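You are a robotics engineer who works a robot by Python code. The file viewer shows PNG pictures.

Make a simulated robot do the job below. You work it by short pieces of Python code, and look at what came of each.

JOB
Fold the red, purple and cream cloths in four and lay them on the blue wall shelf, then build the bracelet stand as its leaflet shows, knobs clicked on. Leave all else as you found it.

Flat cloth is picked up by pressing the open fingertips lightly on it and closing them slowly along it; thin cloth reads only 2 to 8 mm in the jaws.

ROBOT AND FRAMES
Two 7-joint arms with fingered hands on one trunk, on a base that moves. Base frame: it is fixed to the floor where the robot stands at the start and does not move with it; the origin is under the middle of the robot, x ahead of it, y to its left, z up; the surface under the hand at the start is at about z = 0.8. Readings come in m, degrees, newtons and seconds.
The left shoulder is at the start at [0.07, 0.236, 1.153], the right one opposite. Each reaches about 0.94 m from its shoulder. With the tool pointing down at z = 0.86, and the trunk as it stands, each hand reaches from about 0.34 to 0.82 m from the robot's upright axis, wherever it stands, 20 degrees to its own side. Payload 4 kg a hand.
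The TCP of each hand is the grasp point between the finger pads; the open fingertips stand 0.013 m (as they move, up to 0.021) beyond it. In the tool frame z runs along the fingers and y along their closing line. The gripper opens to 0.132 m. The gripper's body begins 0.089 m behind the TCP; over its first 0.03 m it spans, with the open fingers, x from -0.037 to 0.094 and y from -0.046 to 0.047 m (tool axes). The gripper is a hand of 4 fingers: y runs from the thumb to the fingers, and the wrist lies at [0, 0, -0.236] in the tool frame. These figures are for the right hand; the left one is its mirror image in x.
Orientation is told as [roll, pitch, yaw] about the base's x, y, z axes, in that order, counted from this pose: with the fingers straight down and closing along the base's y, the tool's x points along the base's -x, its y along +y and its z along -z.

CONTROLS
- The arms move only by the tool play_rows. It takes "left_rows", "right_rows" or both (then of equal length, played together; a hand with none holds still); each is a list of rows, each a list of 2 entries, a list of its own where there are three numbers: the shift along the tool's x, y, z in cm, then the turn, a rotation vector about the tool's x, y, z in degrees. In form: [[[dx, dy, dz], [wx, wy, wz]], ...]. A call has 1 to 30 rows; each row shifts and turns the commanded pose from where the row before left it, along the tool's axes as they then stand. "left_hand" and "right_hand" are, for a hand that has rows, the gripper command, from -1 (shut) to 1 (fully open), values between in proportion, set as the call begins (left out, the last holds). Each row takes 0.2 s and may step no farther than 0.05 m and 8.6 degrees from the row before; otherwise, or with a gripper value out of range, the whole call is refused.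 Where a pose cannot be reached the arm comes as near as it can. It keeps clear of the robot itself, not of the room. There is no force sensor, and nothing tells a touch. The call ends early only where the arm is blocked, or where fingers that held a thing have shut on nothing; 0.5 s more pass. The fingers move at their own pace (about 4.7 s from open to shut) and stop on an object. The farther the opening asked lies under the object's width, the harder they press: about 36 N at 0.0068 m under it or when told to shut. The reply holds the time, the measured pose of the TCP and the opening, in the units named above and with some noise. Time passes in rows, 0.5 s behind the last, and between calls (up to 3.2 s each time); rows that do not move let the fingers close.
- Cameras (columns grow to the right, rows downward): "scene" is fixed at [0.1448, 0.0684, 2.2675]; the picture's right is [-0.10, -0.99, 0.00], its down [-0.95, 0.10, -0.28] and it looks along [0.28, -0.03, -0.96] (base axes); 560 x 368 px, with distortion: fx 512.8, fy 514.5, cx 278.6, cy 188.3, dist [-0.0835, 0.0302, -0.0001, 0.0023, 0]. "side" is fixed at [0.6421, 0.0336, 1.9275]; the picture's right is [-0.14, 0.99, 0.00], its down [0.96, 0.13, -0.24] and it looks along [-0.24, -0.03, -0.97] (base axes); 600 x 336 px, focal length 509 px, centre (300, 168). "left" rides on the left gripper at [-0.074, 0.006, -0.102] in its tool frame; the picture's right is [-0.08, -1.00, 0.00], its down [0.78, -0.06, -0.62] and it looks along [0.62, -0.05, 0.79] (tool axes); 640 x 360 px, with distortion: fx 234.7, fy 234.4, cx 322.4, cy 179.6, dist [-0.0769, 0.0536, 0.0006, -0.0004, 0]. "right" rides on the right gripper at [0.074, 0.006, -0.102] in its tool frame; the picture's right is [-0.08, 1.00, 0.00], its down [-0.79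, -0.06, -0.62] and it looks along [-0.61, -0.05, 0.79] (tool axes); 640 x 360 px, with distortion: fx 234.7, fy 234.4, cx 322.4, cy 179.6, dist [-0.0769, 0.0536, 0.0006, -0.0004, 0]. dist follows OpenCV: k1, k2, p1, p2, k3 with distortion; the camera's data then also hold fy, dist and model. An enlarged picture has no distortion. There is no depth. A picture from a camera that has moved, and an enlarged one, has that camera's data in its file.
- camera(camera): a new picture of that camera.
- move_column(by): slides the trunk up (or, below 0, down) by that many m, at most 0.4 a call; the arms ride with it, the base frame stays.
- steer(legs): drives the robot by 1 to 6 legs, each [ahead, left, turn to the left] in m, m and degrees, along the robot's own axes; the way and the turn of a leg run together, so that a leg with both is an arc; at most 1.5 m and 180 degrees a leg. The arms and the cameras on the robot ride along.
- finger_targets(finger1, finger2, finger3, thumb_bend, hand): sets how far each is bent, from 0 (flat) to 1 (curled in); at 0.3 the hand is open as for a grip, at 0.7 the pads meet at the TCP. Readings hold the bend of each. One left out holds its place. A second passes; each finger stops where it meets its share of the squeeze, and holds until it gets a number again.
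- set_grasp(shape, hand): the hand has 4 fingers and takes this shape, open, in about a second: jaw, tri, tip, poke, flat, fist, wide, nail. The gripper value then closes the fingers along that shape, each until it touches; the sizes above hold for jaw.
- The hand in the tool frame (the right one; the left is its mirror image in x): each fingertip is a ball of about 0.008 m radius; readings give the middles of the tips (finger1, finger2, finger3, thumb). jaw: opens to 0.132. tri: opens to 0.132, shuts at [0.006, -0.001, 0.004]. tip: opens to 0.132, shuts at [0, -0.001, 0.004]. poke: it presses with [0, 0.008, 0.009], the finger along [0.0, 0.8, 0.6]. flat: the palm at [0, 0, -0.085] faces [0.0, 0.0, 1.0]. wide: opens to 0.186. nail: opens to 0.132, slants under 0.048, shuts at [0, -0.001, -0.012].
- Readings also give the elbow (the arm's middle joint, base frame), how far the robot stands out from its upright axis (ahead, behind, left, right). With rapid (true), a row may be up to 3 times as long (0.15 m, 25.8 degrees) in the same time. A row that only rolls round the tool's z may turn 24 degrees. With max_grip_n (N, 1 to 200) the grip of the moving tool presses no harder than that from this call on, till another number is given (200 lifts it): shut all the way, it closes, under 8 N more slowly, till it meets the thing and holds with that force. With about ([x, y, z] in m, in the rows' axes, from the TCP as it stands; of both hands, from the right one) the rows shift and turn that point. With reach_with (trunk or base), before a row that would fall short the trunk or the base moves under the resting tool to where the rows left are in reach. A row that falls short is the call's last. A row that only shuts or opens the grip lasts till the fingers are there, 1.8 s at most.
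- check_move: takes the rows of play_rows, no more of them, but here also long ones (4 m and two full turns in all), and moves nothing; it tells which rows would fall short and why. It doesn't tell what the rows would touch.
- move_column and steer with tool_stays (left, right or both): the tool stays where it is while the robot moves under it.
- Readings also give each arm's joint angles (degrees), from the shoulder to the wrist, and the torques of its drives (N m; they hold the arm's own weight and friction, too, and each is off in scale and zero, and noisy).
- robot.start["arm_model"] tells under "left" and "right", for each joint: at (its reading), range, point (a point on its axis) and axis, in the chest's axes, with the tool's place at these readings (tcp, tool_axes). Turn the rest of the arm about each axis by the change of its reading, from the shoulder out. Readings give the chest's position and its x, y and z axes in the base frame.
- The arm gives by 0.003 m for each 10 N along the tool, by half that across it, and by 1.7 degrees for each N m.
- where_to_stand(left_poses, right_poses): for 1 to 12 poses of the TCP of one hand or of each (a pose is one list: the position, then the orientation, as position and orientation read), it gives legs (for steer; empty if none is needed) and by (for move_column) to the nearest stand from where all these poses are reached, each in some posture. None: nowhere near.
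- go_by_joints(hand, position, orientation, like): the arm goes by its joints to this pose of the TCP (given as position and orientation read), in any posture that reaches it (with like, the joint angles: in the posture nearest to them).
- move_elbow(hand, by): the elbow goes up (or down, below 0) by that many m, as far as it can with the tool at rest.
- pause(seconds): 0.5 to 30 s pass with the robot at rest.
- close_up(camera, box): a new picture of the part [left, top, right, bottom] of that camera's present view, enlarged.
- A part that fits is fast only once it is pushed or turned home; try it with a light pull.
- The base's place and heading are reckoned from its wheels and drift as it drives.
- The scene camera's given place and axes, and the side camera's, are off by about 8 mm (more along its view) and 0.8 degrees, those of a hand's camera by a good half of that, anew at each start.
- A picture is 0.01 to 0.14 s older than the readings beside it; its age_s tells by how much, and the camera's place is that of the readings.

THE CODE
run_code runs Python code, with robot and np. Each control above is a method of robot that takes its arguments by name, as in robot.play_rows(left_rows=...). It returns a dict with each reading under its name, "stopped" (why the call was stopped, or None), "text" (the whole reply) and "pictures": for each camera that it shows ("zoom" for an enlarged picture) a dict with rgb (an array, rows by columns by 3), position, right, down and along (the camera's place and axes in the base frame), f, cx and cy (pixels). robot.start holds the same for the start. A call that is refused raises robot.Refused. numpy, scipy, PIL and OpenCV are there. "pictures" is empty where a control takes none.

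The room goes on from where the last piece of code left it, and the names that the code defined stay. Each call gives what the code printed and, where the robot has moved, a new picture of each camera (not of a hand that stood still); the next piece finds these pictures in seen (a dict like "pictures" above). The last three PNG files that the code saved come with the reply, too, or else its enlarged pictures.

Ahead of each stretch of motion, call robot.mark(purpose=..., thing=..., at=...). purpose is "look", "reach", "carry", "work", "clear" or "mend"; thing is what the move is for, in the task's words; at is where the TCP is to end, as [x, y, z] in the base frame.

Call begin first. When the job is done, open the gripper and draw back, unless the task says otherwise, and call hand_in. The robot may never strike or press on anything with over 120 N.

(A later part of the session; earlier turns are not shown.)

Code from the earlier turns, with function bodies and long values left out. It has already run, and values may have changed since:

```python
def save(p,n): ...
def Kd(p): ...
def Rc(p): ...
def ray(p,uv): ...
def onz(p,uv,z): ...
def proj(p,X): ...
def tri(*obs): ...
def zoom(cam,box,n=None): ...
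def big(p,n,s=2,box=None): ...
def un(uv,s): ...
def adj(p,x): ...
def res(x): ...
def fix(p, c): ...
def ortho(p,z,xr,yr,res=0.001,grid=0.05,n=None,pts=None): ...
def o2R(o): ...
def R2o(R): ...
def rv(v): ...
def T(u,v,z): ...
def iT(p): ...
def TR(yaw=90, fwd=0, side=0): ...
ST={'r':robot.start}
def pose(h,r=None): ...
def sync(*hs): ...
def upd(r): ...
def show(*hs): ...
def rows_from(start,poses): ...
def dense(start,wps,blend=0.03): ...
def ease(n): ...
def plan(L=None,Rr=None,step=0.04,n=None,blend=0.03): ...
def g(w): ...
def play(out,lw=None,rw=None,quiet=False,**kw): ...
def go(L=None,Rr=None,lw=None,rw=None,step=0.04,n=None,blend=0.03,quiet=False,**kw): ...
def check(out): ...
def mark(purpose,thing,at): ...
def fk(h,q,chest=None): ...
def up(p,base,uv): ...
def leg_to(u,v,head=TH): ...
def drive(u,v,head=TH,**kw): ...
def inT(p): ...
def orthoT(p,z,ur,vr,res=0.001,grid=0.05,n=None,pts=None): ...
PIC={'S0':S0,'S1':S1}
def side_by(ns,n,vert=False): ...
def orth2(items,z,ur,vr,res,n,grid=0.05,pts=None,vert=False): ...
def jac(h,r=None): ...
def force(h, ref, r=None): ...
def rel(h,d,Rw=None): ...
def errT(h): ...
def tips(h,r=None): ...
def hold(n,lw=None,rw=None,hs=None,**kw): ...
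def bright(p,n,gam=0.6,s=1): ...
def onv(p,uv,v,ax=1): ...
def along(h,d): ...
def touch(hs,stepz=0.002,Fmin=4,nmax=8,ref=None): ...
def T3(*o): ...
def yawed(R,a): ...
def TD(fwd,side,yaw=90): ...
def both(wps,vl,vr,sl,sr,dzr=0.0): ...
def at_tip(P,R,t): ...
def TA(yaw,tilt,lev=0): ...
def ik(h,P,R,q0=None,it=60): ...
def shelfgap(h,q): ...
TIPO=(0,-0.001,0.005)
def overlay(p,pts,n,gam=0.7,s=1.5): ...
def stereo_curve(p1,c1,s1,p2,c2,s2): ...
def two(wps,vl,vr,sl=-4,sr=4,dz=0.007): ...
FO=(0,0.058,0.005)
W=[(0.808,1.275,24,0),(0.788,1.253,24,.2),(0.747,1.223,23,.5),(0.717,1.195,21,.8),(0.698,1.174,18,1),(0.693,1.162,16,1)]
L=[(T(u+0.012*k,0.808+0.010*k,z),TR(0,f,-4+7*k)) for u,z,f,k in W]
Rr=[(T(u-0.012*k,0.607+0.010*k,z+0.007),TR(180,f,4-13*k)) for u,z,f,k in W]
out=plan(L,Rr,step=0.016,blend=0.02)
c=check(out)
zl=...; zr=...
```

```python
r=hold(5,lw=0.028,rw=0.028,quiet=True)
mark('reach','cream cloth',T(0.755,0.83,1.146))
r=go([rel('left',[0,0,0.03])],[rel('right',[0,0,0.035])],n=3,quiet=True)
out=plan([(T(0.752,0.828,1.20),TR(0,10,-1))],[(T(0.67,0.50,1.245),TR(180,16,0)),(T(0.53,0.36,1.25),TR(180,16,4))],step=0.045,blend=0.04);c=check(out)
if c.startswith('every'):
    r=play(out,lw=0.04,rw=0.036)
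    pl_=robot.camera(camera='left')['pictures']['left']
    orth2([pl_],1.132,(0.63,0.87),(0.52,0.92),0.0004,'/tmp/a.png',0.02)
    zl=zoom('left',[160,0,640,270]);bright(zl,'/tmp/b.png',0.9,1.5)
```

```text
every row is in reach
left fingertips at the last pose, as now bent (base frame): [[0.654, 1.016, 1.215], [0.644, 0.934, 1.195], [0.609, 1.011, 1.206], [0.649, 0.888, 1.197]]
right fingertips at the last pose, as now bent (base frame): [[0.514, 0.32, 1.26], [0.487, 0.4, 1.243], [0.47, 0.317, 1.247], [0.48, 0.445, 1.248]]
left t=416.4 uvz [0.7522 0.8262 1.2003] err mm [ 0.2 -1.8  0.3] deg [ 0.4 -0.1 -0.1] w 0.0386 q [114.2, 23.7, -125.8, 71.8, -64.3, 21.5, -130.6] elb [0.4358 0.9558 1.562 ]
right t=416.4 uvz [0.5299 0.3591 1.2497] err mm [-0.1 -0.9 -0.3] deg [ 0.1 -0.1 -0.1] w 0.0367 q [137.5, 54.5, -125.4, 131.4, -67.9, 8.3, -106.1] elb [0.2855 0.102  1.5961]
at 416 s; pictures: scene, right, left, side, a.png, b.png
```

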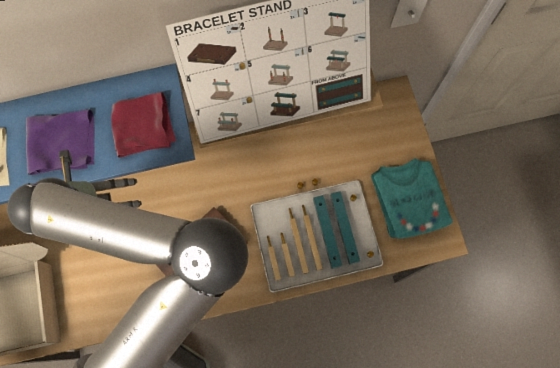

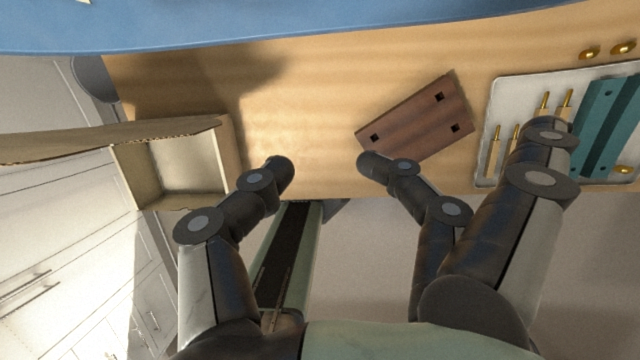

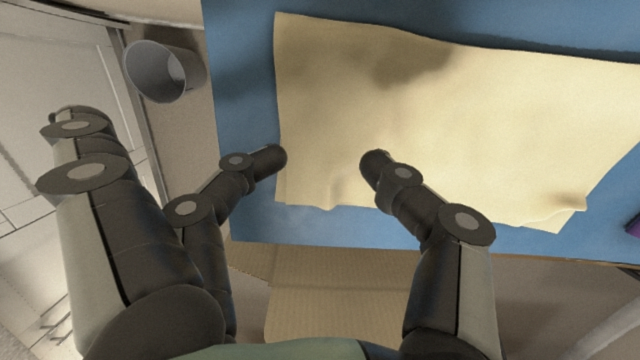

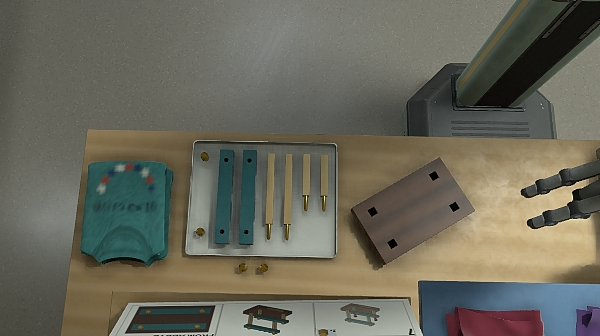

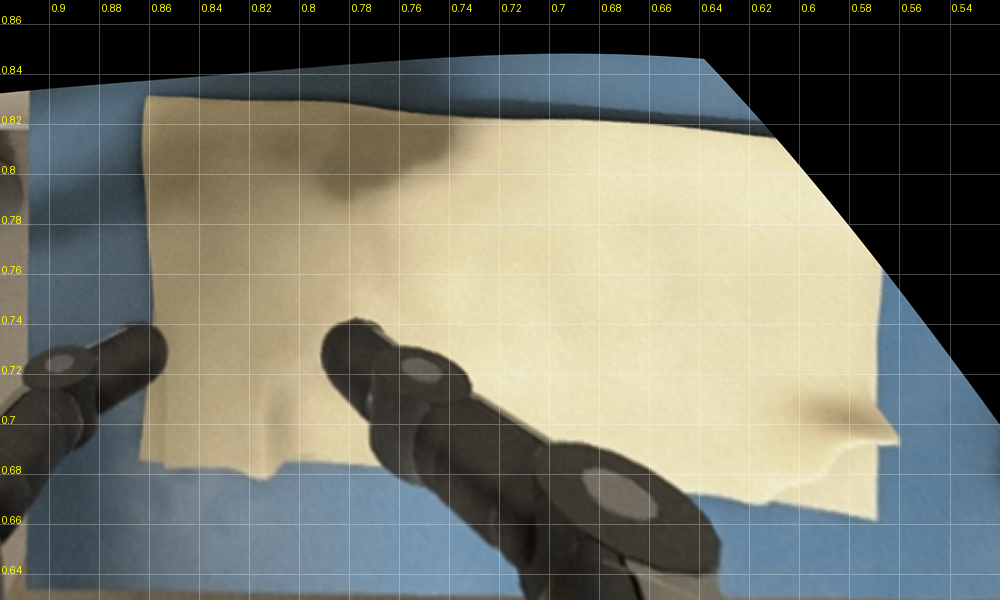

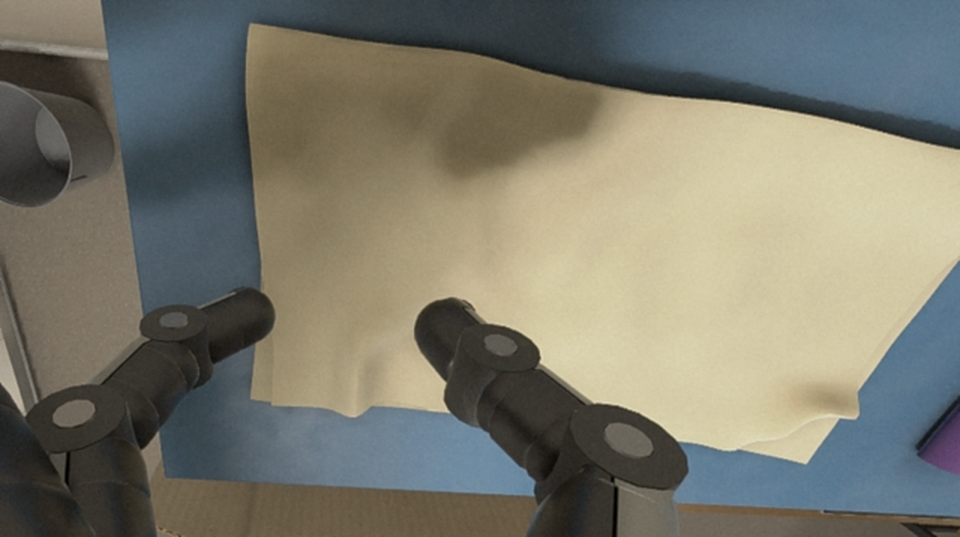

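```python
zl=zoom('left',[490,160,620,250]);bright(zl,'/tmp/a.png',1.3,1.5)
zs=zoom('scene',[0,150,50,200]);bright(zs,'/tmp/b.png',1.2,1.5)
zr=zoom('right',[0,0,160,70]);bright(zr,'/tmp/c.png',1.0,1.5)
```

```text
at 416 s; pictures: a.png, b.png, c.png
```

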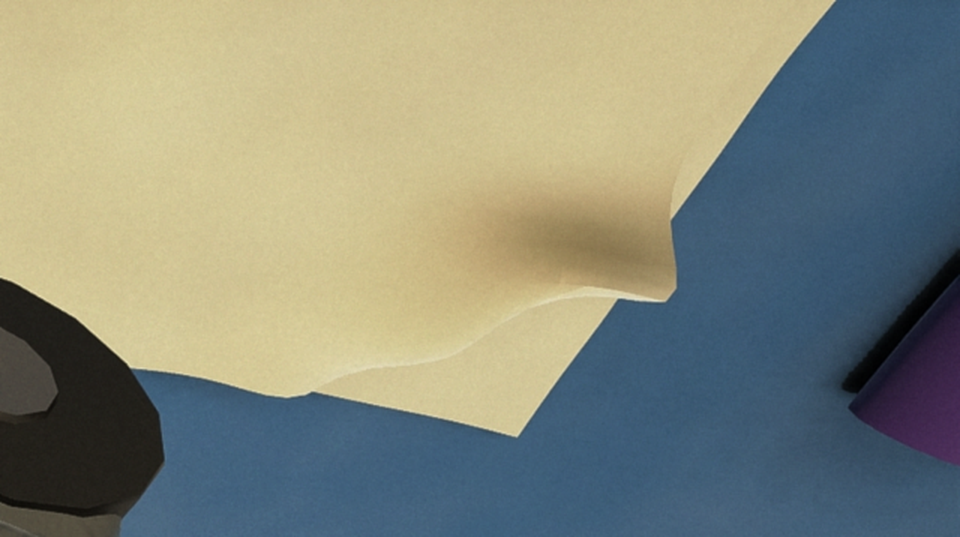

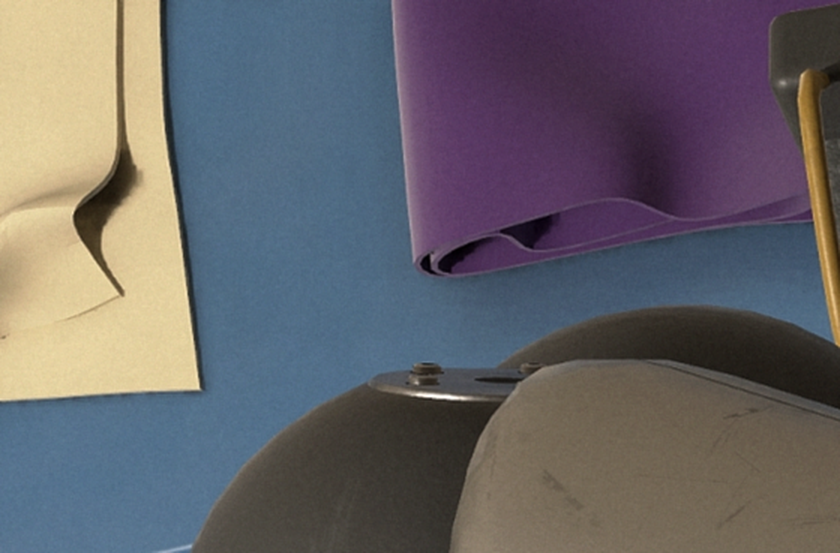

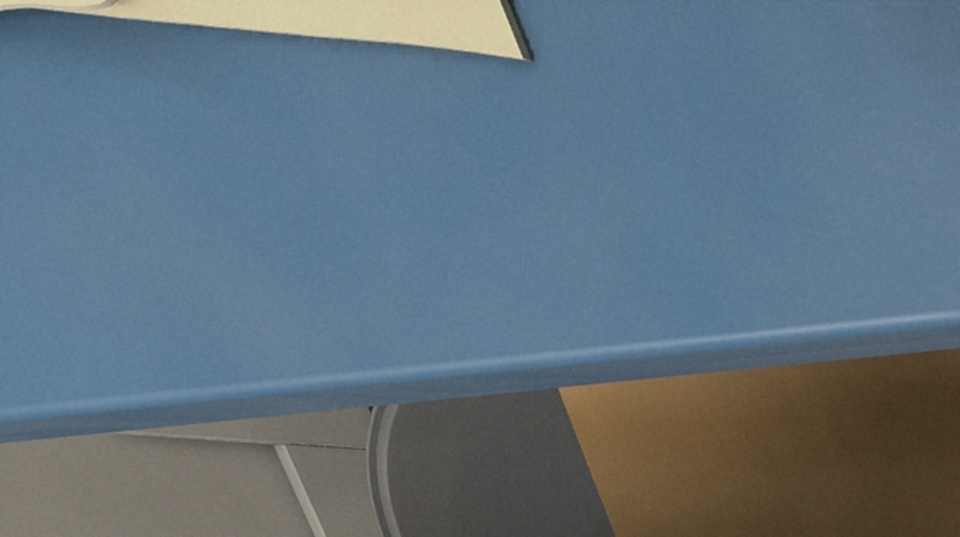

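```python
r=drive(0.088,0.485,tool_stays='left')
pl_=robot.camera(camera='left')['pictures']['left']
orth2([pl_],1.132,(0.63,0.87),(0.52,0.92),0.0004,'/tmp/a.png',0.02)
```

```text
base uv [0.0867 0.4849] 6.6
left t=419.8 uvz [0.7531 0.826  1.2007] err mm [0. 0. 0.] deg [0. 0. 0.] w 0.0386 q [118.7, 39.2, -130.0, 78.8, -64.4, 19.7, -140.5] elb [0.4221 0.9175 1.5629]
right t=419.8 uvz [0.5638 0.2355 1.2498] err mm [0. 0. 0.] deg [0. 0. 0.] w 0.0367 q [137.5, 54.5, -125.4, 131.4, -67.8, 8.3, -106.1] elb [ 0.3197 -0.022   1.596 ]
at 420 s; pictures: scene, right, side, a.png
```

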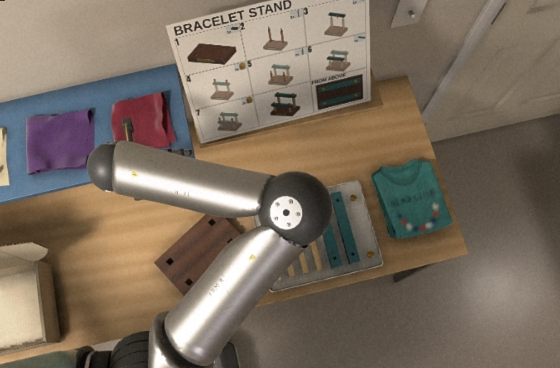

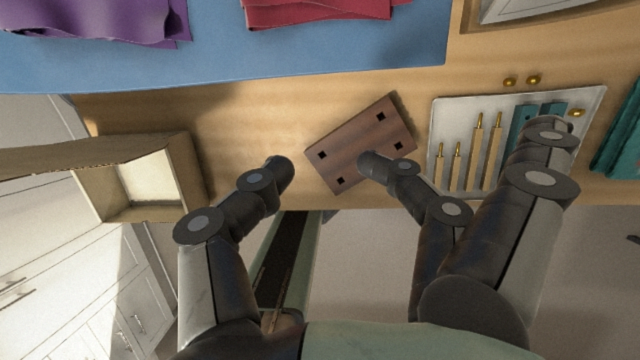

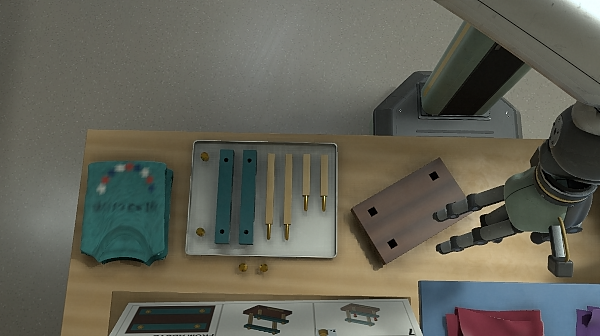

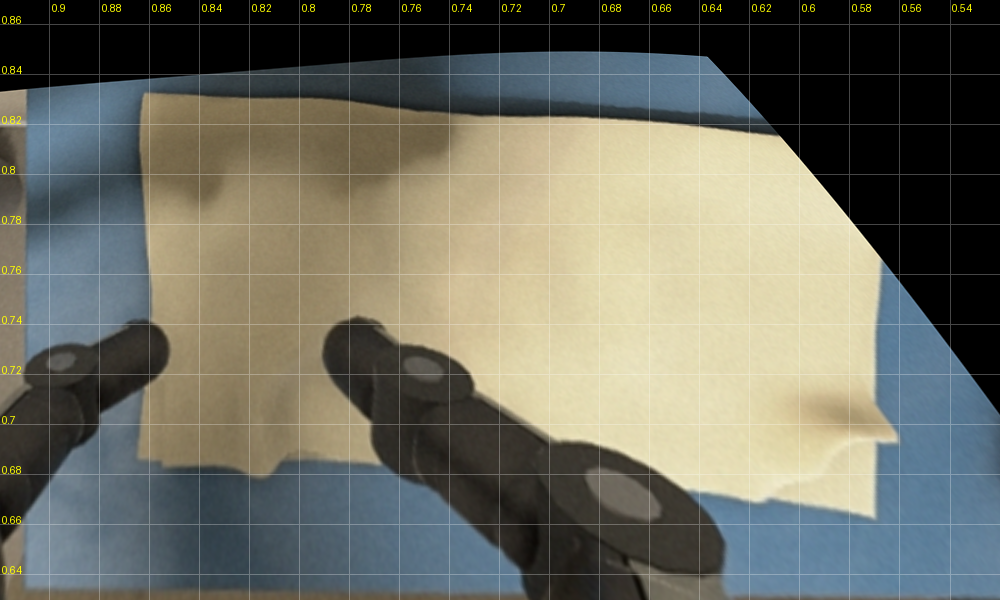

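```python
ref=ST['r'];RL=TA(0,8,-0.6)
r=go([at_tip((0.755,0.830,1.157),RL,TIPO),at_tip((0.755,0.830,1.139),RL,TIPO)],lw=0.036,step=0.014,blend=0.005)
F=force('left',ref);print(tips('left'),F)
if F[2]<8: touch(['left'],0.002,8,4,ref)
show('left');print(tips('left'))
zl=zoom('left',[200,60,460,240]);bright(zl,'/tmp/a.png',1.0,1.5)
```

```text
left t=421.4 uvz [0.7543 0.8309 1.1463] err mm [-0.  -0.2  2.4] deg [ 0.2 -0.3  0. ] w 0.0359 q [110.6, 38.7, -127.1, 74.6, -63.5, 16.9, -142.8] elb [0.4379 0.9144 1.528 ]
[[0.7758 0.9344 1.161 ]
 [0.755  0.8561 1.1412]
 [0.7295 0.9335 1.155 ]
 [0.7548 0.8035 1.1424]] [-0.8059  0.5267  4.7352]
0 left z cmd 1.1419 meas 1.1461 F [-0.5  0.5  7.5]
1 left z cmd 1.1399 meas 1.1458 F [-1.   0.9 12.5]
left t=422.9 uvz [0.7544 0.8303 1.1458] err mm [ 0.1 -0.7  5.9] deg [ 0.3 -0.2  0. ] w 0.037 q [110.4, 38.5, -127.1, 74.2, -63.5, 17.0, -142.9] elb [0.4397 0.9133 1.527 ]
[[0.7759 0.9338 1.1607]
 [0.7552 0.856  1.1415]
 [0.7305 0.9331 1.1534]
 [0.7556 0.8036 1.1436]]
at 423 s; pictures: scene, left, side, a.png
```

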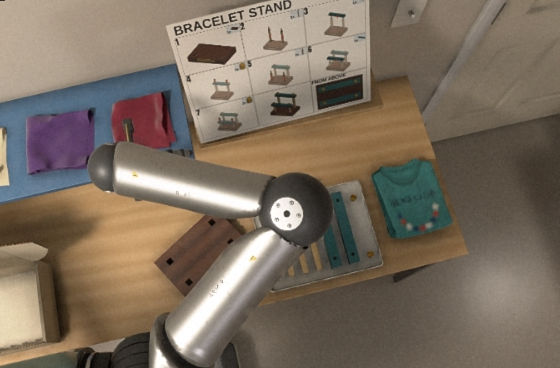

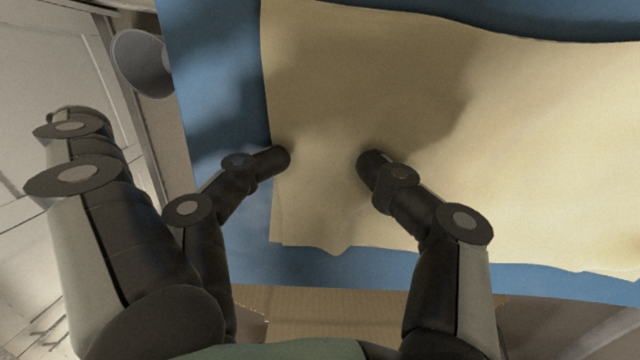

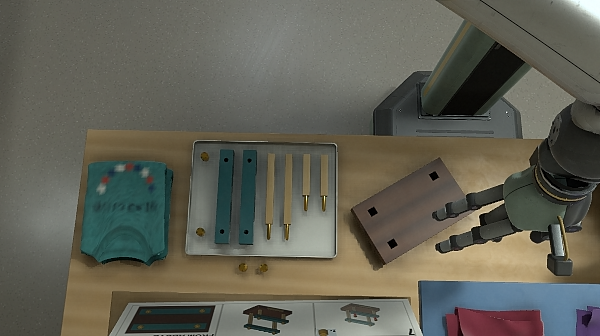

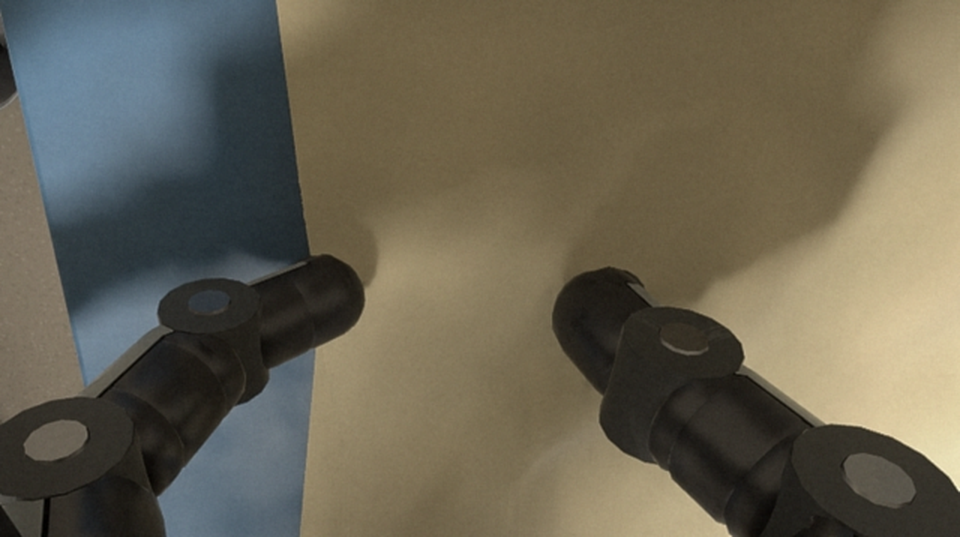

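```python
mark('work','cream cloth',T(0.74,0.63,1.165))
r=play({'left':[rel('left',[0,0,0.0006])]*9},lw=0.0,max_grip_n=20)
print(tips('left'),force('left',ref),r['left_bend'])
zl=zoom('left',[200,60,460,280]);bright(zl,'/tmp/a.png',1.0,1.5)
```

```text
left t=427.7 uvz [0.7552 0.8297 1.1442] err mm [ 0.9 -1.3  3.7] deg [ 0.1 -0.1  0. ] w 0.0095 q [110.2, 38.5, -127.1, 74.1, -63.4, 17.2, -143.0] elb [0.4396 0.9132 1.5259]
[[0.7791 0.9085 1.1434]
 [0.7558 0.847  1.1409]
 [0.7324 0.909  1.1372]
 [0.7546 0.8283 1.1421]] [ 0.3886 -0.6456  6.0732] [0.25, 0.65, 0.26, 0.7]
at 428 s; pictures: scene, left, side, a.png
```

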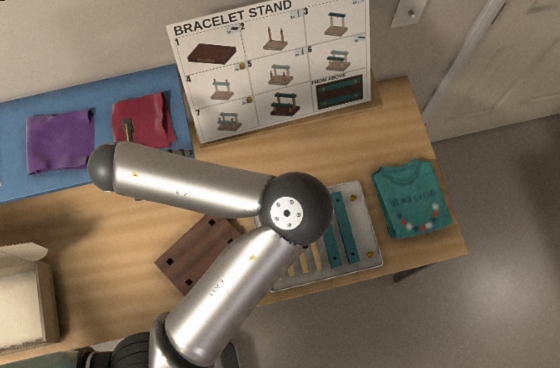

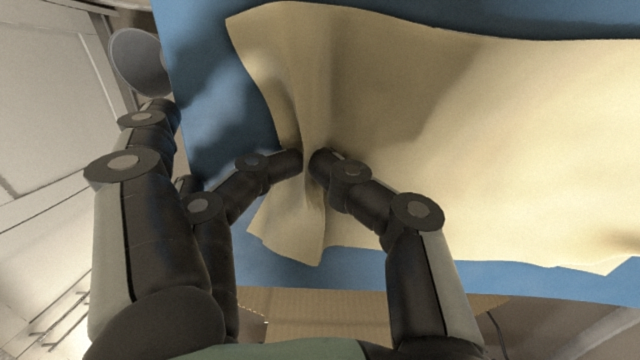

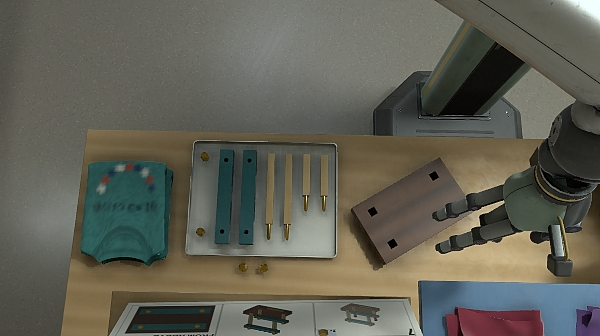

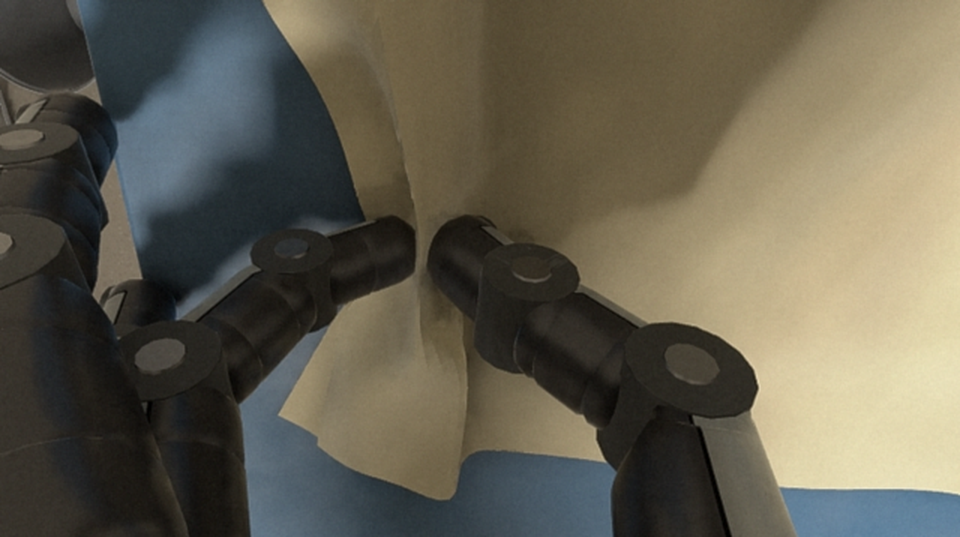

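```python
out=plan([rel('left',[0,-0.002,0.022]),(T(0.754,0.795,1.207),TR(0,8,0)),(T(0.752,0.735,1.232),TR(0,8,2)),(T(0.747,0.675,1.215),TR(2,8,4)),(T(0.743,0.636,1.178),TR(4,8,5))],step=0.018,blend=0.02);c=check(out)
if c.startswith('every'):
    r=play(out);print(tips('left'))
    zl=zoom('left',[120,0,600,300]);bright(zl,'/tmp/a.png',1.0,1.5)
    pl_=robot.camera(camera='left')['pictures']['left']
    orth2([pl_],1.137,(0.63,0.87),(0.48,0.84),0.0004,'/tmp/b.png',0.02)
```

```text
every row is in reach
left fingertips at the last pose, as now bent (base frame): [[0.668, 0.803, 1.184], [0.658, 0.738, 1.176], [0.624, 0.794, 1.178], [0.661, 0.72, 1.176]]
left t=432.2 uvz [0.7437 0.635  1.1774] err mm [ 0.7 -1.  -0.6] deg [-0.1 -0.  -0. ] w 0.0092 q [110.1, 17.7, -118.2, 76.9, -72.8, 13.9, -117.9] elb [0.4855 0.7956 1.5481]
[[0.7622 0.7132 1.1821]
 [0.7431 0.6525 1.1756]
 [0.7161 0.7117 1.1773]
 [0.7432 0.6353 1.1754]]
at 432 s; pictures: scene, left, side, a.png, b.png
```

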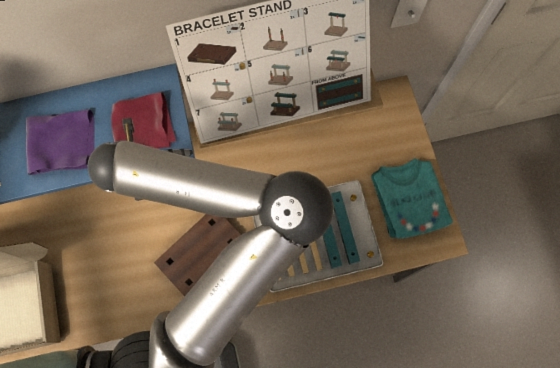

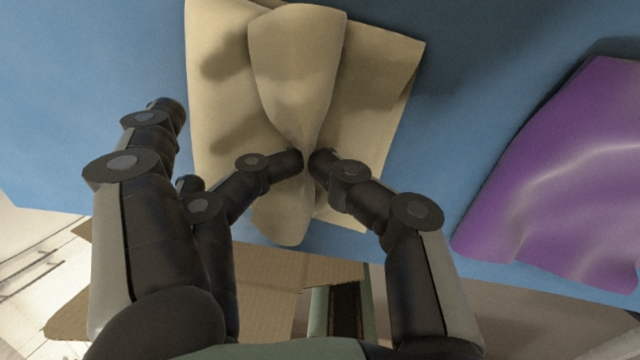

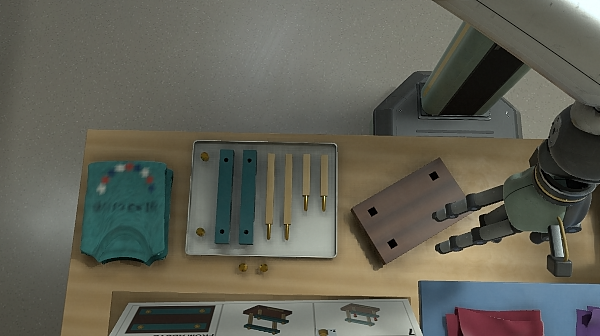

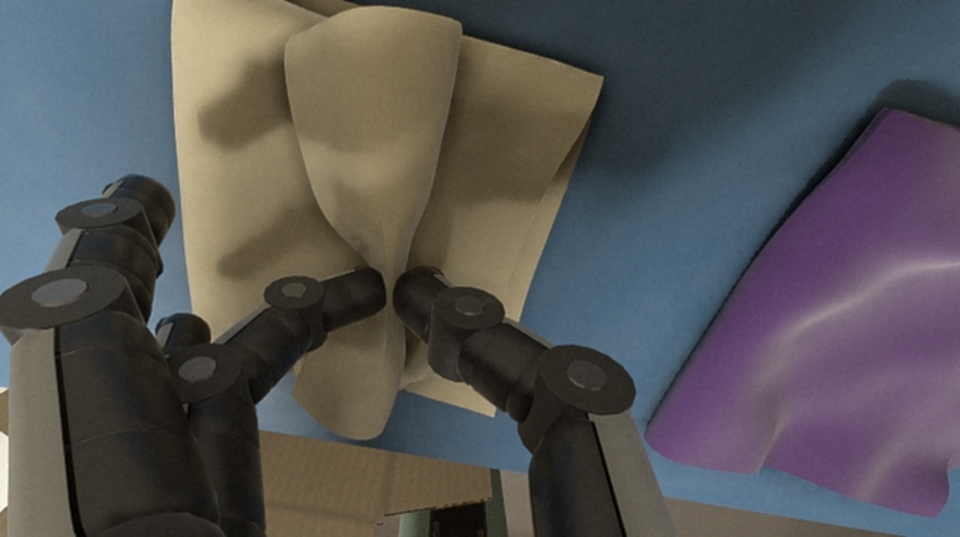

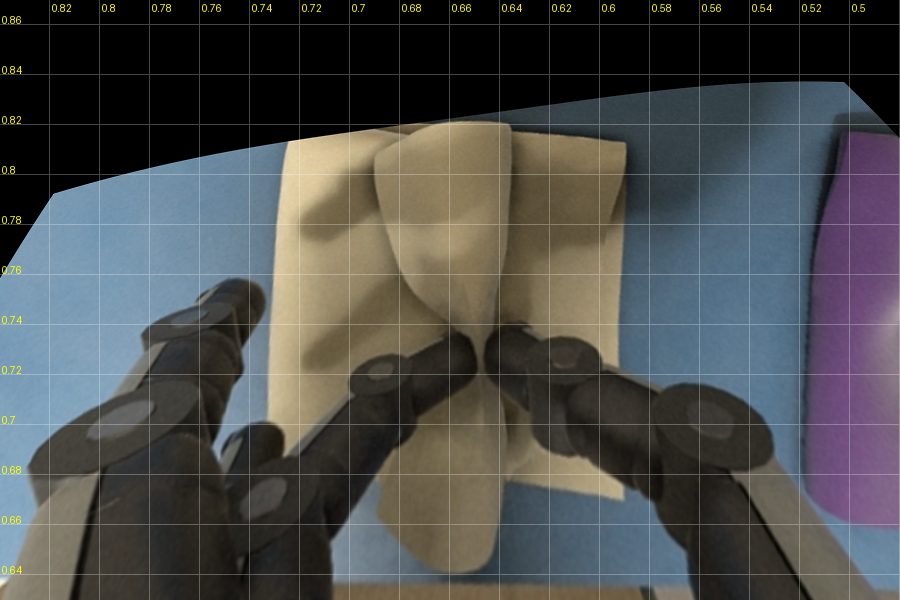

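```python
r=go([(T(0.743,0.630,1.164),TR(4,8,4))],n=3,quiet=True)
r=hold(4,lw=0.024,quiet=True)
RL=TR(4,4,-10)
out=plan([rel('left',[0,0,0.022]),at_tip((0.755,0.695,1.188),RL,FO)],n=12,blend=0.01);c=check(out)
if c.startswith('every'):
    r=play(out,lw=0.10)
    zl=zoom('left',[100,20,460,290]);t=tips('left');print(t)
    overlay(zl,[(t[1],'red'),((t[1][0],t[1][1],1.14),'lime')],'/tmp/a.png',1.0)
    orth2([zl],1.145,(0.63,0.87),(0.50,0.80),0.0004,'/tmp/b.png',0.02)
```

```text
every row is in reach
left fingertips at the last pose, as now bent (base frame): [[0.678, 0.83, 1.197], [0.673, 0.744, 1.195], [0.634, 0.817, 1.193], [0.68, 0.704, 1.204]]
left t=437.8 uvz [0.7592 0.6384 1.2033] err mm [ 0.5 -0.5  0.1] deg [ 0.1 -0.1  0.1] w 0.1015 q [110.1, 23.9, -116.1, 71.0, -68.0, 26.4, -125.4] elb [0.4758 0.8312 1.5441]
[[0.7749 0.7414 1.1974]
 [0.7556 0.6938 1.187 ]
 [0.7278 0.7375 1.1939]
 [0.7638 0.5789 1.2106]]
at 438 s; pictures: scene, left, side, a.png, b.png
```

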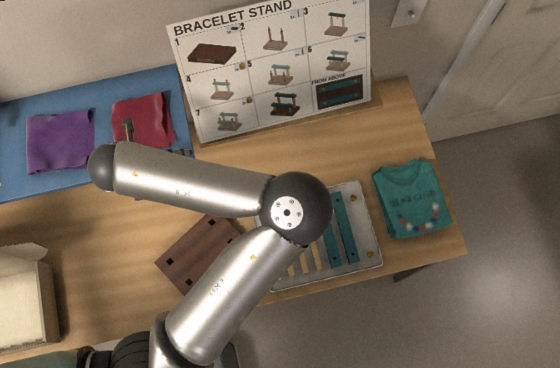

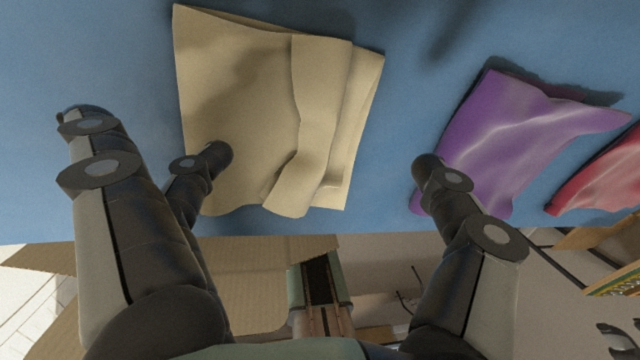

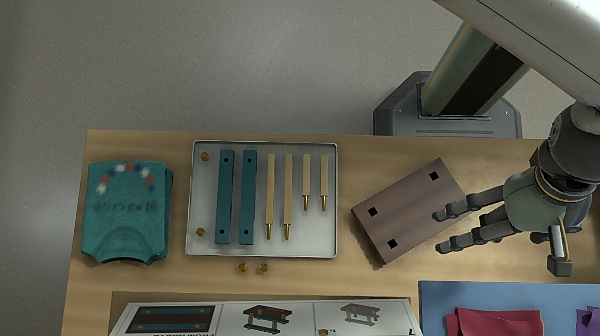

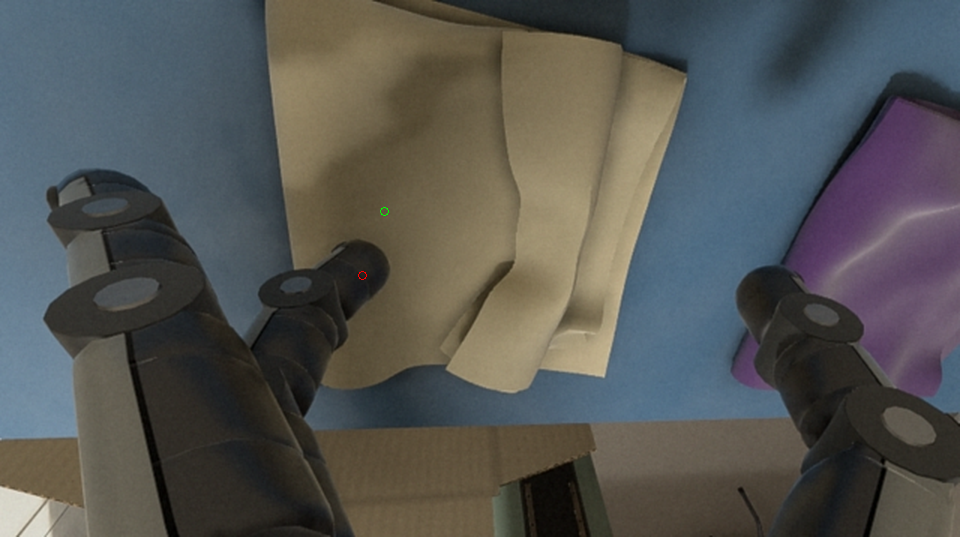

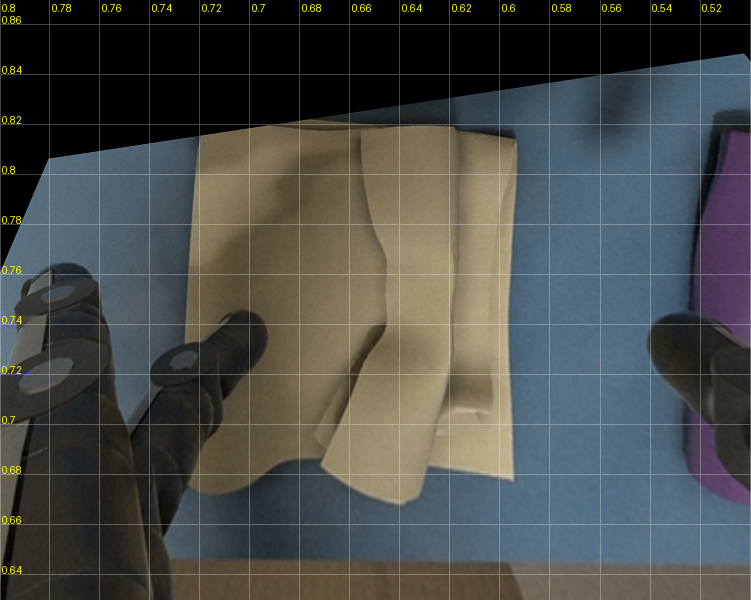

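```python
RL=TR(2,4,-11)
out=plan([at_tip((0.75,0.683,1.165),RL,FO),at_tip((0.748,0.672,1.1485),RL,FO),at_tip((0.748,0.63,1.148),RL,FO),at_tip((0.748,0.592,1.150),RL,FO),at_tip((0.748,0.575,1.156),RL,FO),at_tip((0.746,0.572,1.19),RL,FO)],step=0.013,blend=0.006);c=check(out)
if c.startswith('every'):
    r=play(out);print(tips('left'))
    zl=zoom('left',[0,0,440,290]);bright(zl,'/tmp/a.png',1.0,1.5)
    zs=zoom('scene',[0,90,120,200]);bright(zs,'/tmp/c.png',1.0,1.6)
```

```text
every row is in reach
left fingertips at the last pose, as now bent (base frame): [[0.686, 0.707, 1.199], [0.672, 0.658, 1.189], [0.641, 0.699, 1.195], [0.69, 0.544, 1.214]]
left t=441.5 uvz [0.7485 0.5144 1.2062] err mm [ 0.8 -1.7  0.1] deg [-0.2 -0.   0.3] w 0.1015 q [108.0, 11.7, -111.4, 67.5, -67.7, 25.4, -117.2] elb [0.494  0.7585 1.54  ]
[[0.7674 0.6167 1.1982]
 [0.7466 0.5695 1.1888]
 [0.72   0.6161 1.1981]
 [0.7513 0.4549 1.2147]]
at 441 s; pictures: scene, left, side, a.png, c.png
```

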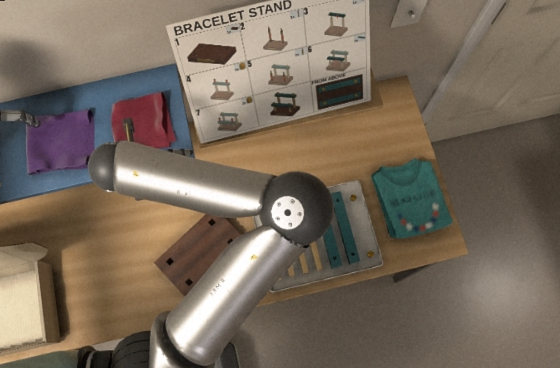

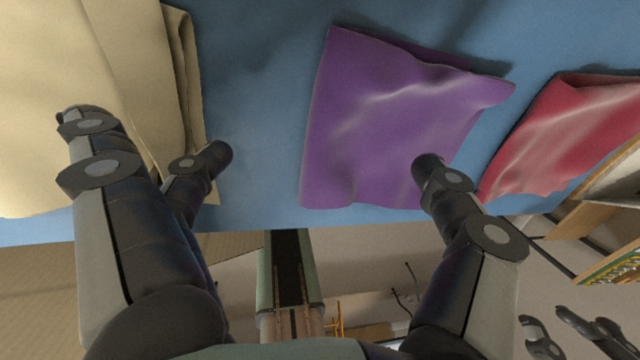

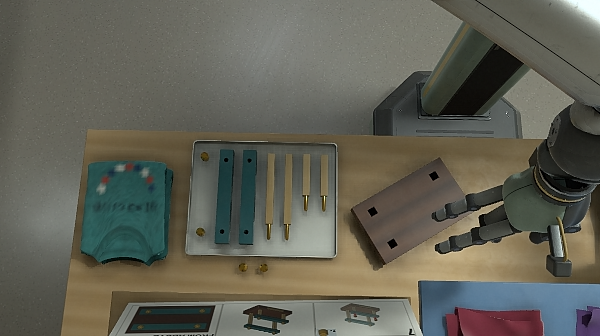

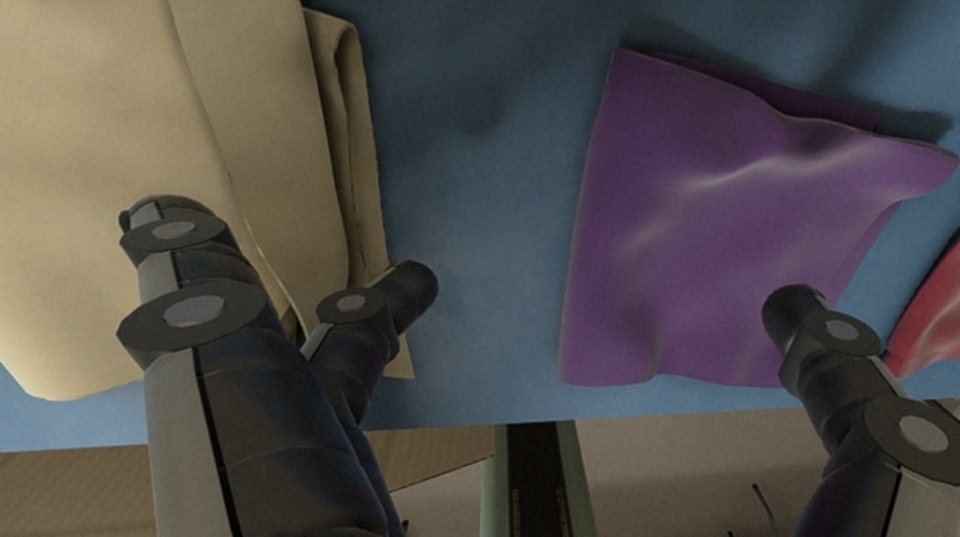

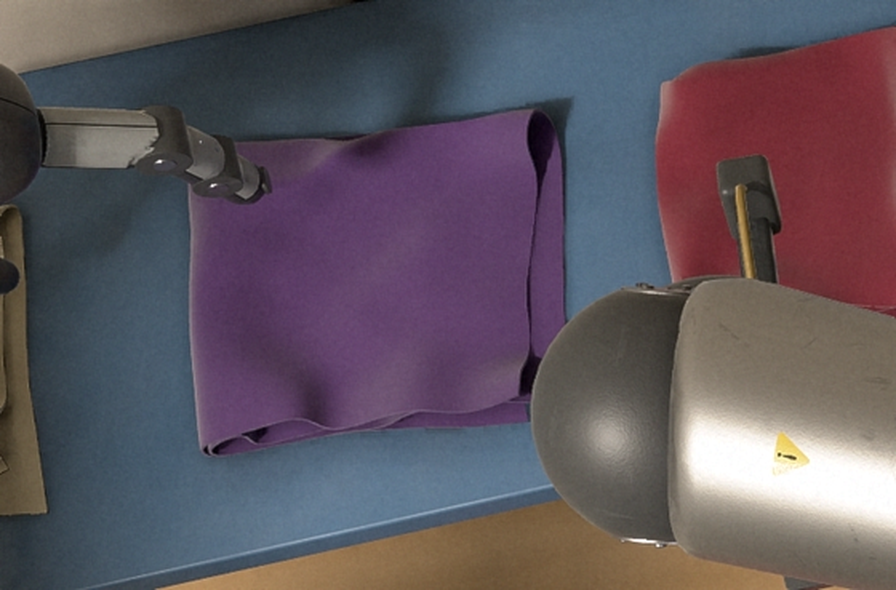

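```python
PIC['H1']=seen['left']
RL=TR(0,4,-11)
out=plan([at_tip((0.725,0.64,1.197),RL,FO),at_tip((0.703,0.70,1.180),RL,FO)],step=0.035,blend=0.02);c=check(out)
if c.startswith('every'):
    r=play(out);t=tips('left');print(t)
    zl=zoom('left',[150,0,450,230]);overlay(zl,[(t[1],'red'),((t[1][0],t[1][1],1.14),'lime')],'/tmp/a.png',1.0)
    orth2([zl],1.142,(0.63,0.83),(0.54,0.78),0.0003,'/tmp/b.png',0.02)
```

```text
every row is in reach
left fingertips at the last pose, as now bent (base frame): [[0.629, 0.828, 1.189], [0.613, 0.78, 1.179], [0.583, 0.824, 1.187], [0.627, 0.665, 1.203]]
left t=443.2 uvz [0.7036 0.6438 1.1958] err mm [ 0.9 -0.3 -0.2] deg [-0.2 -0.2  0.3] w 0.1015 q [110.5, 33.8, -112.1, 88.6, -67.6, 19.8, -122.0] elb [0.4526 0.8856 1.5399]
[[0.726  0.7453 1.1882]
 [0.7038 0.6989 1.1785]
 [0.6786 0.7463 1.1876]
 [0.7043 0.5842 1.2042]]
at 443 s; pictures: scene, left, side, a.png, b.png
```

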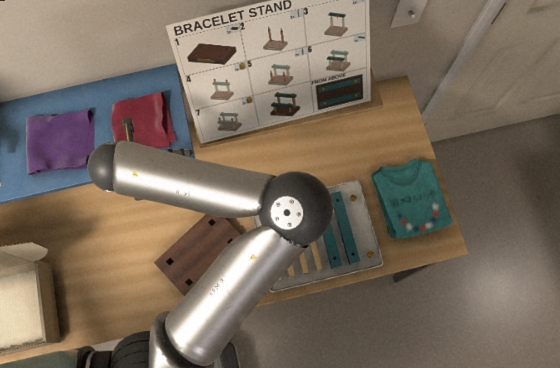

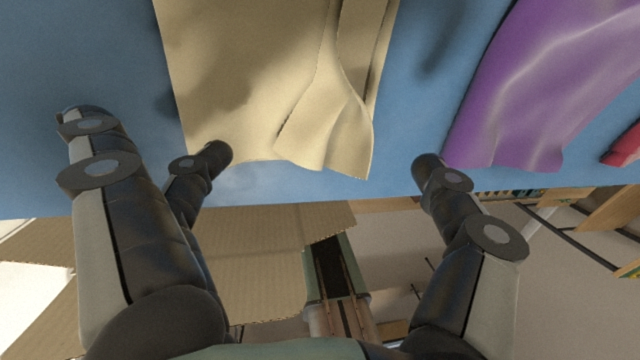

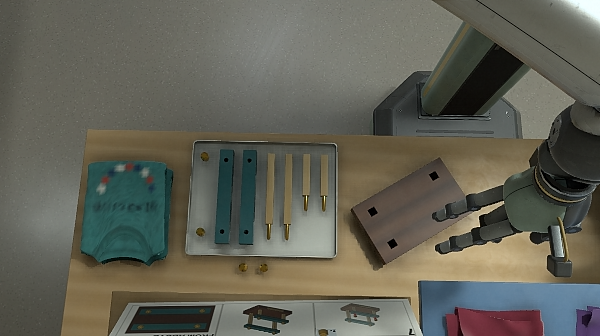

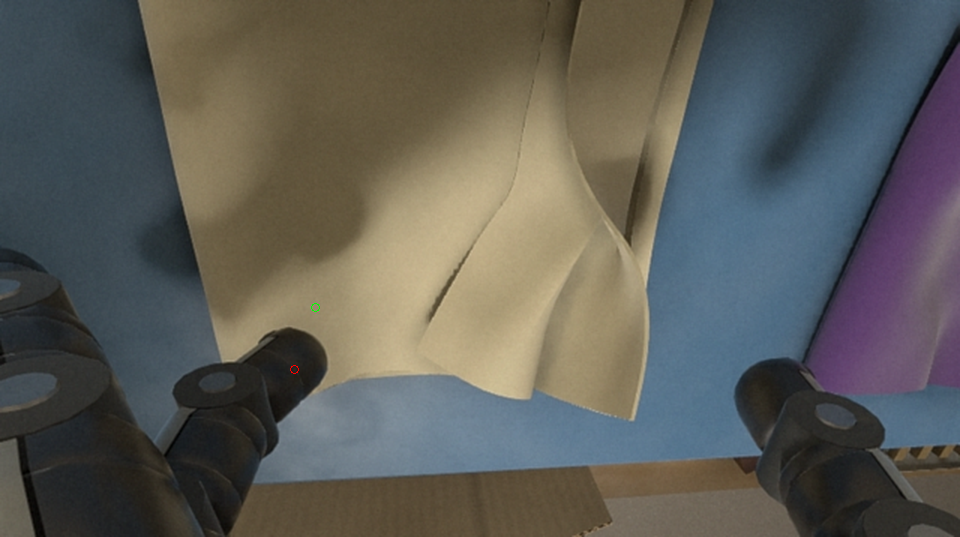

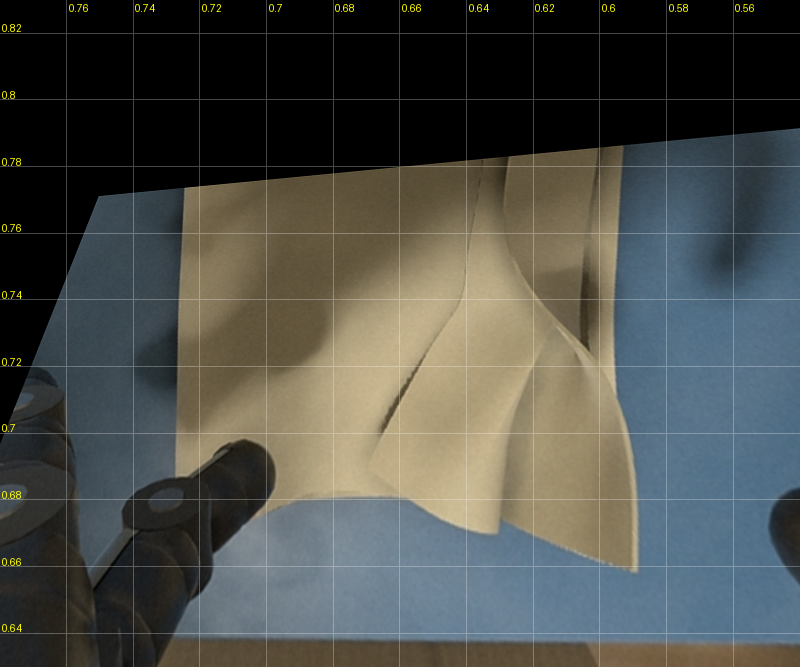

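```python
zl=zoom('left',[150,0,450,230]);bright(zl,'/tmp/a.png',1.0,1.5)
orth2([zl],1.142,(0.63,0.83),(0.54,0.78),0.0003,'/tmp/b.png',0.02)
zs=zoom('scene',[0,110,60,200]);bright(zs,'/tmp/c.png',1.0,1.6)
```

```text
at 443 s; pictures: a.png, b.png, c.png
```

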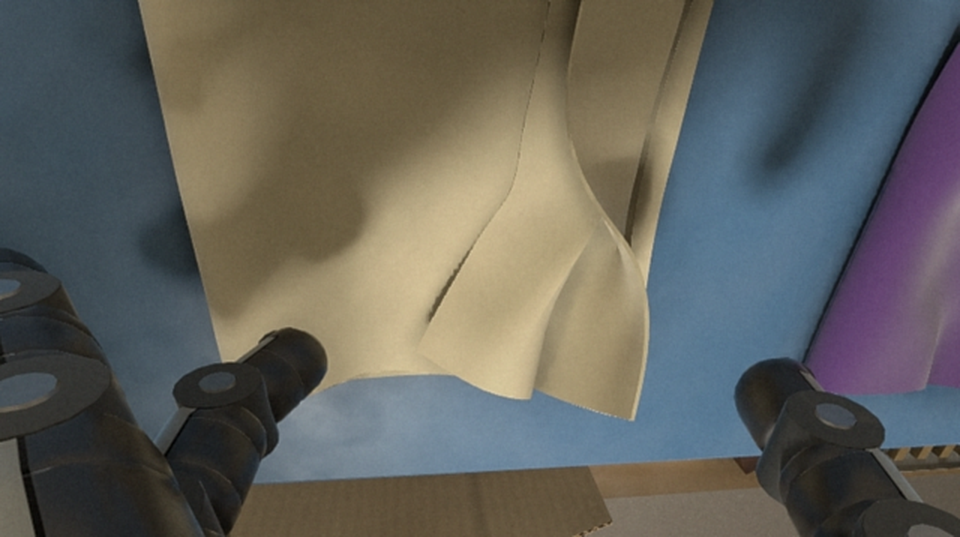

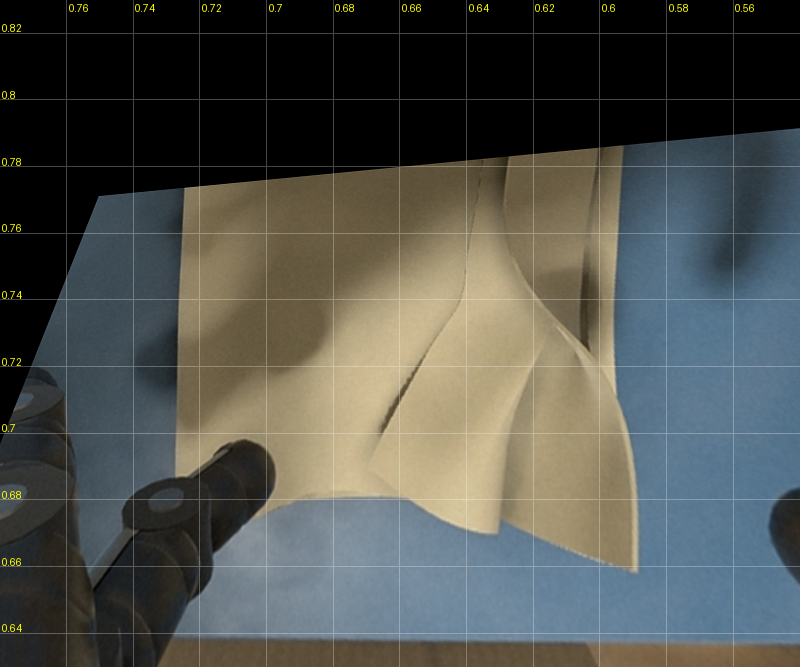

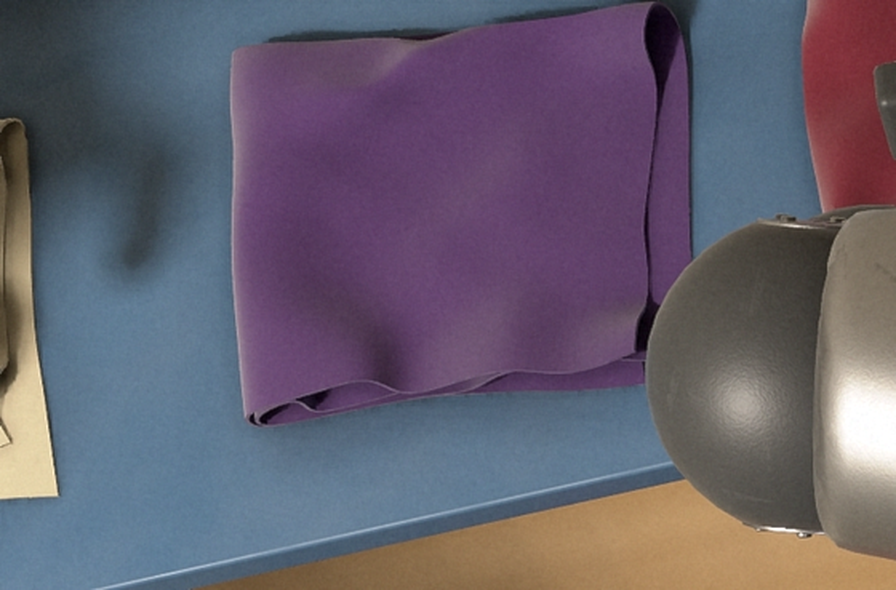

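```python
ref=ST['r']
out=plan([at_tip((0.700,0.690,1.160),RL,FO),at_tip((0.699,0.684,1.1458),RL,FO),at_tip((0.703,0.645,1.1458),RL,FO)],step=0.011,blend=0.005);c=check(out)
if c.startswith('every'):
    r=play(out);print(tips('left'),force('left',ref))
    zl=zoom('left',[100,0,420,250]);bright(zl,'/tmp/a.png',1.0,1.5)
```

```text
every row is in reach
left fingertips at the last pose, as now bent (base frame): [[0.636, 0.773, 1.155], [0.62, 0.725, 1.145], [0.59, 0.769, 1.153], [0.634, 0.61, 1.169]]
left t=445.4 uvz [0.7036 0.588  1.1616] err mm [ 1.  -1.  -0.2] deg [-0.1 -0.2  0.3] w 0.1015 q [105.7, 27.3, -110.8, 86.8, -64.9, 16.3, -117.0] elb [0.4759 0.8491 1.5212]
[[0.726  0.6896 1.1542]
 [0.7038 0.6432 1.1444]
 [0.6785 0.6906 1.1536]
 [0.7044 0.5284 1.1699]] [ 0.1215 -0.3923 -1.2396]
at 445 s; pictures: scene, left, side, a.png
```

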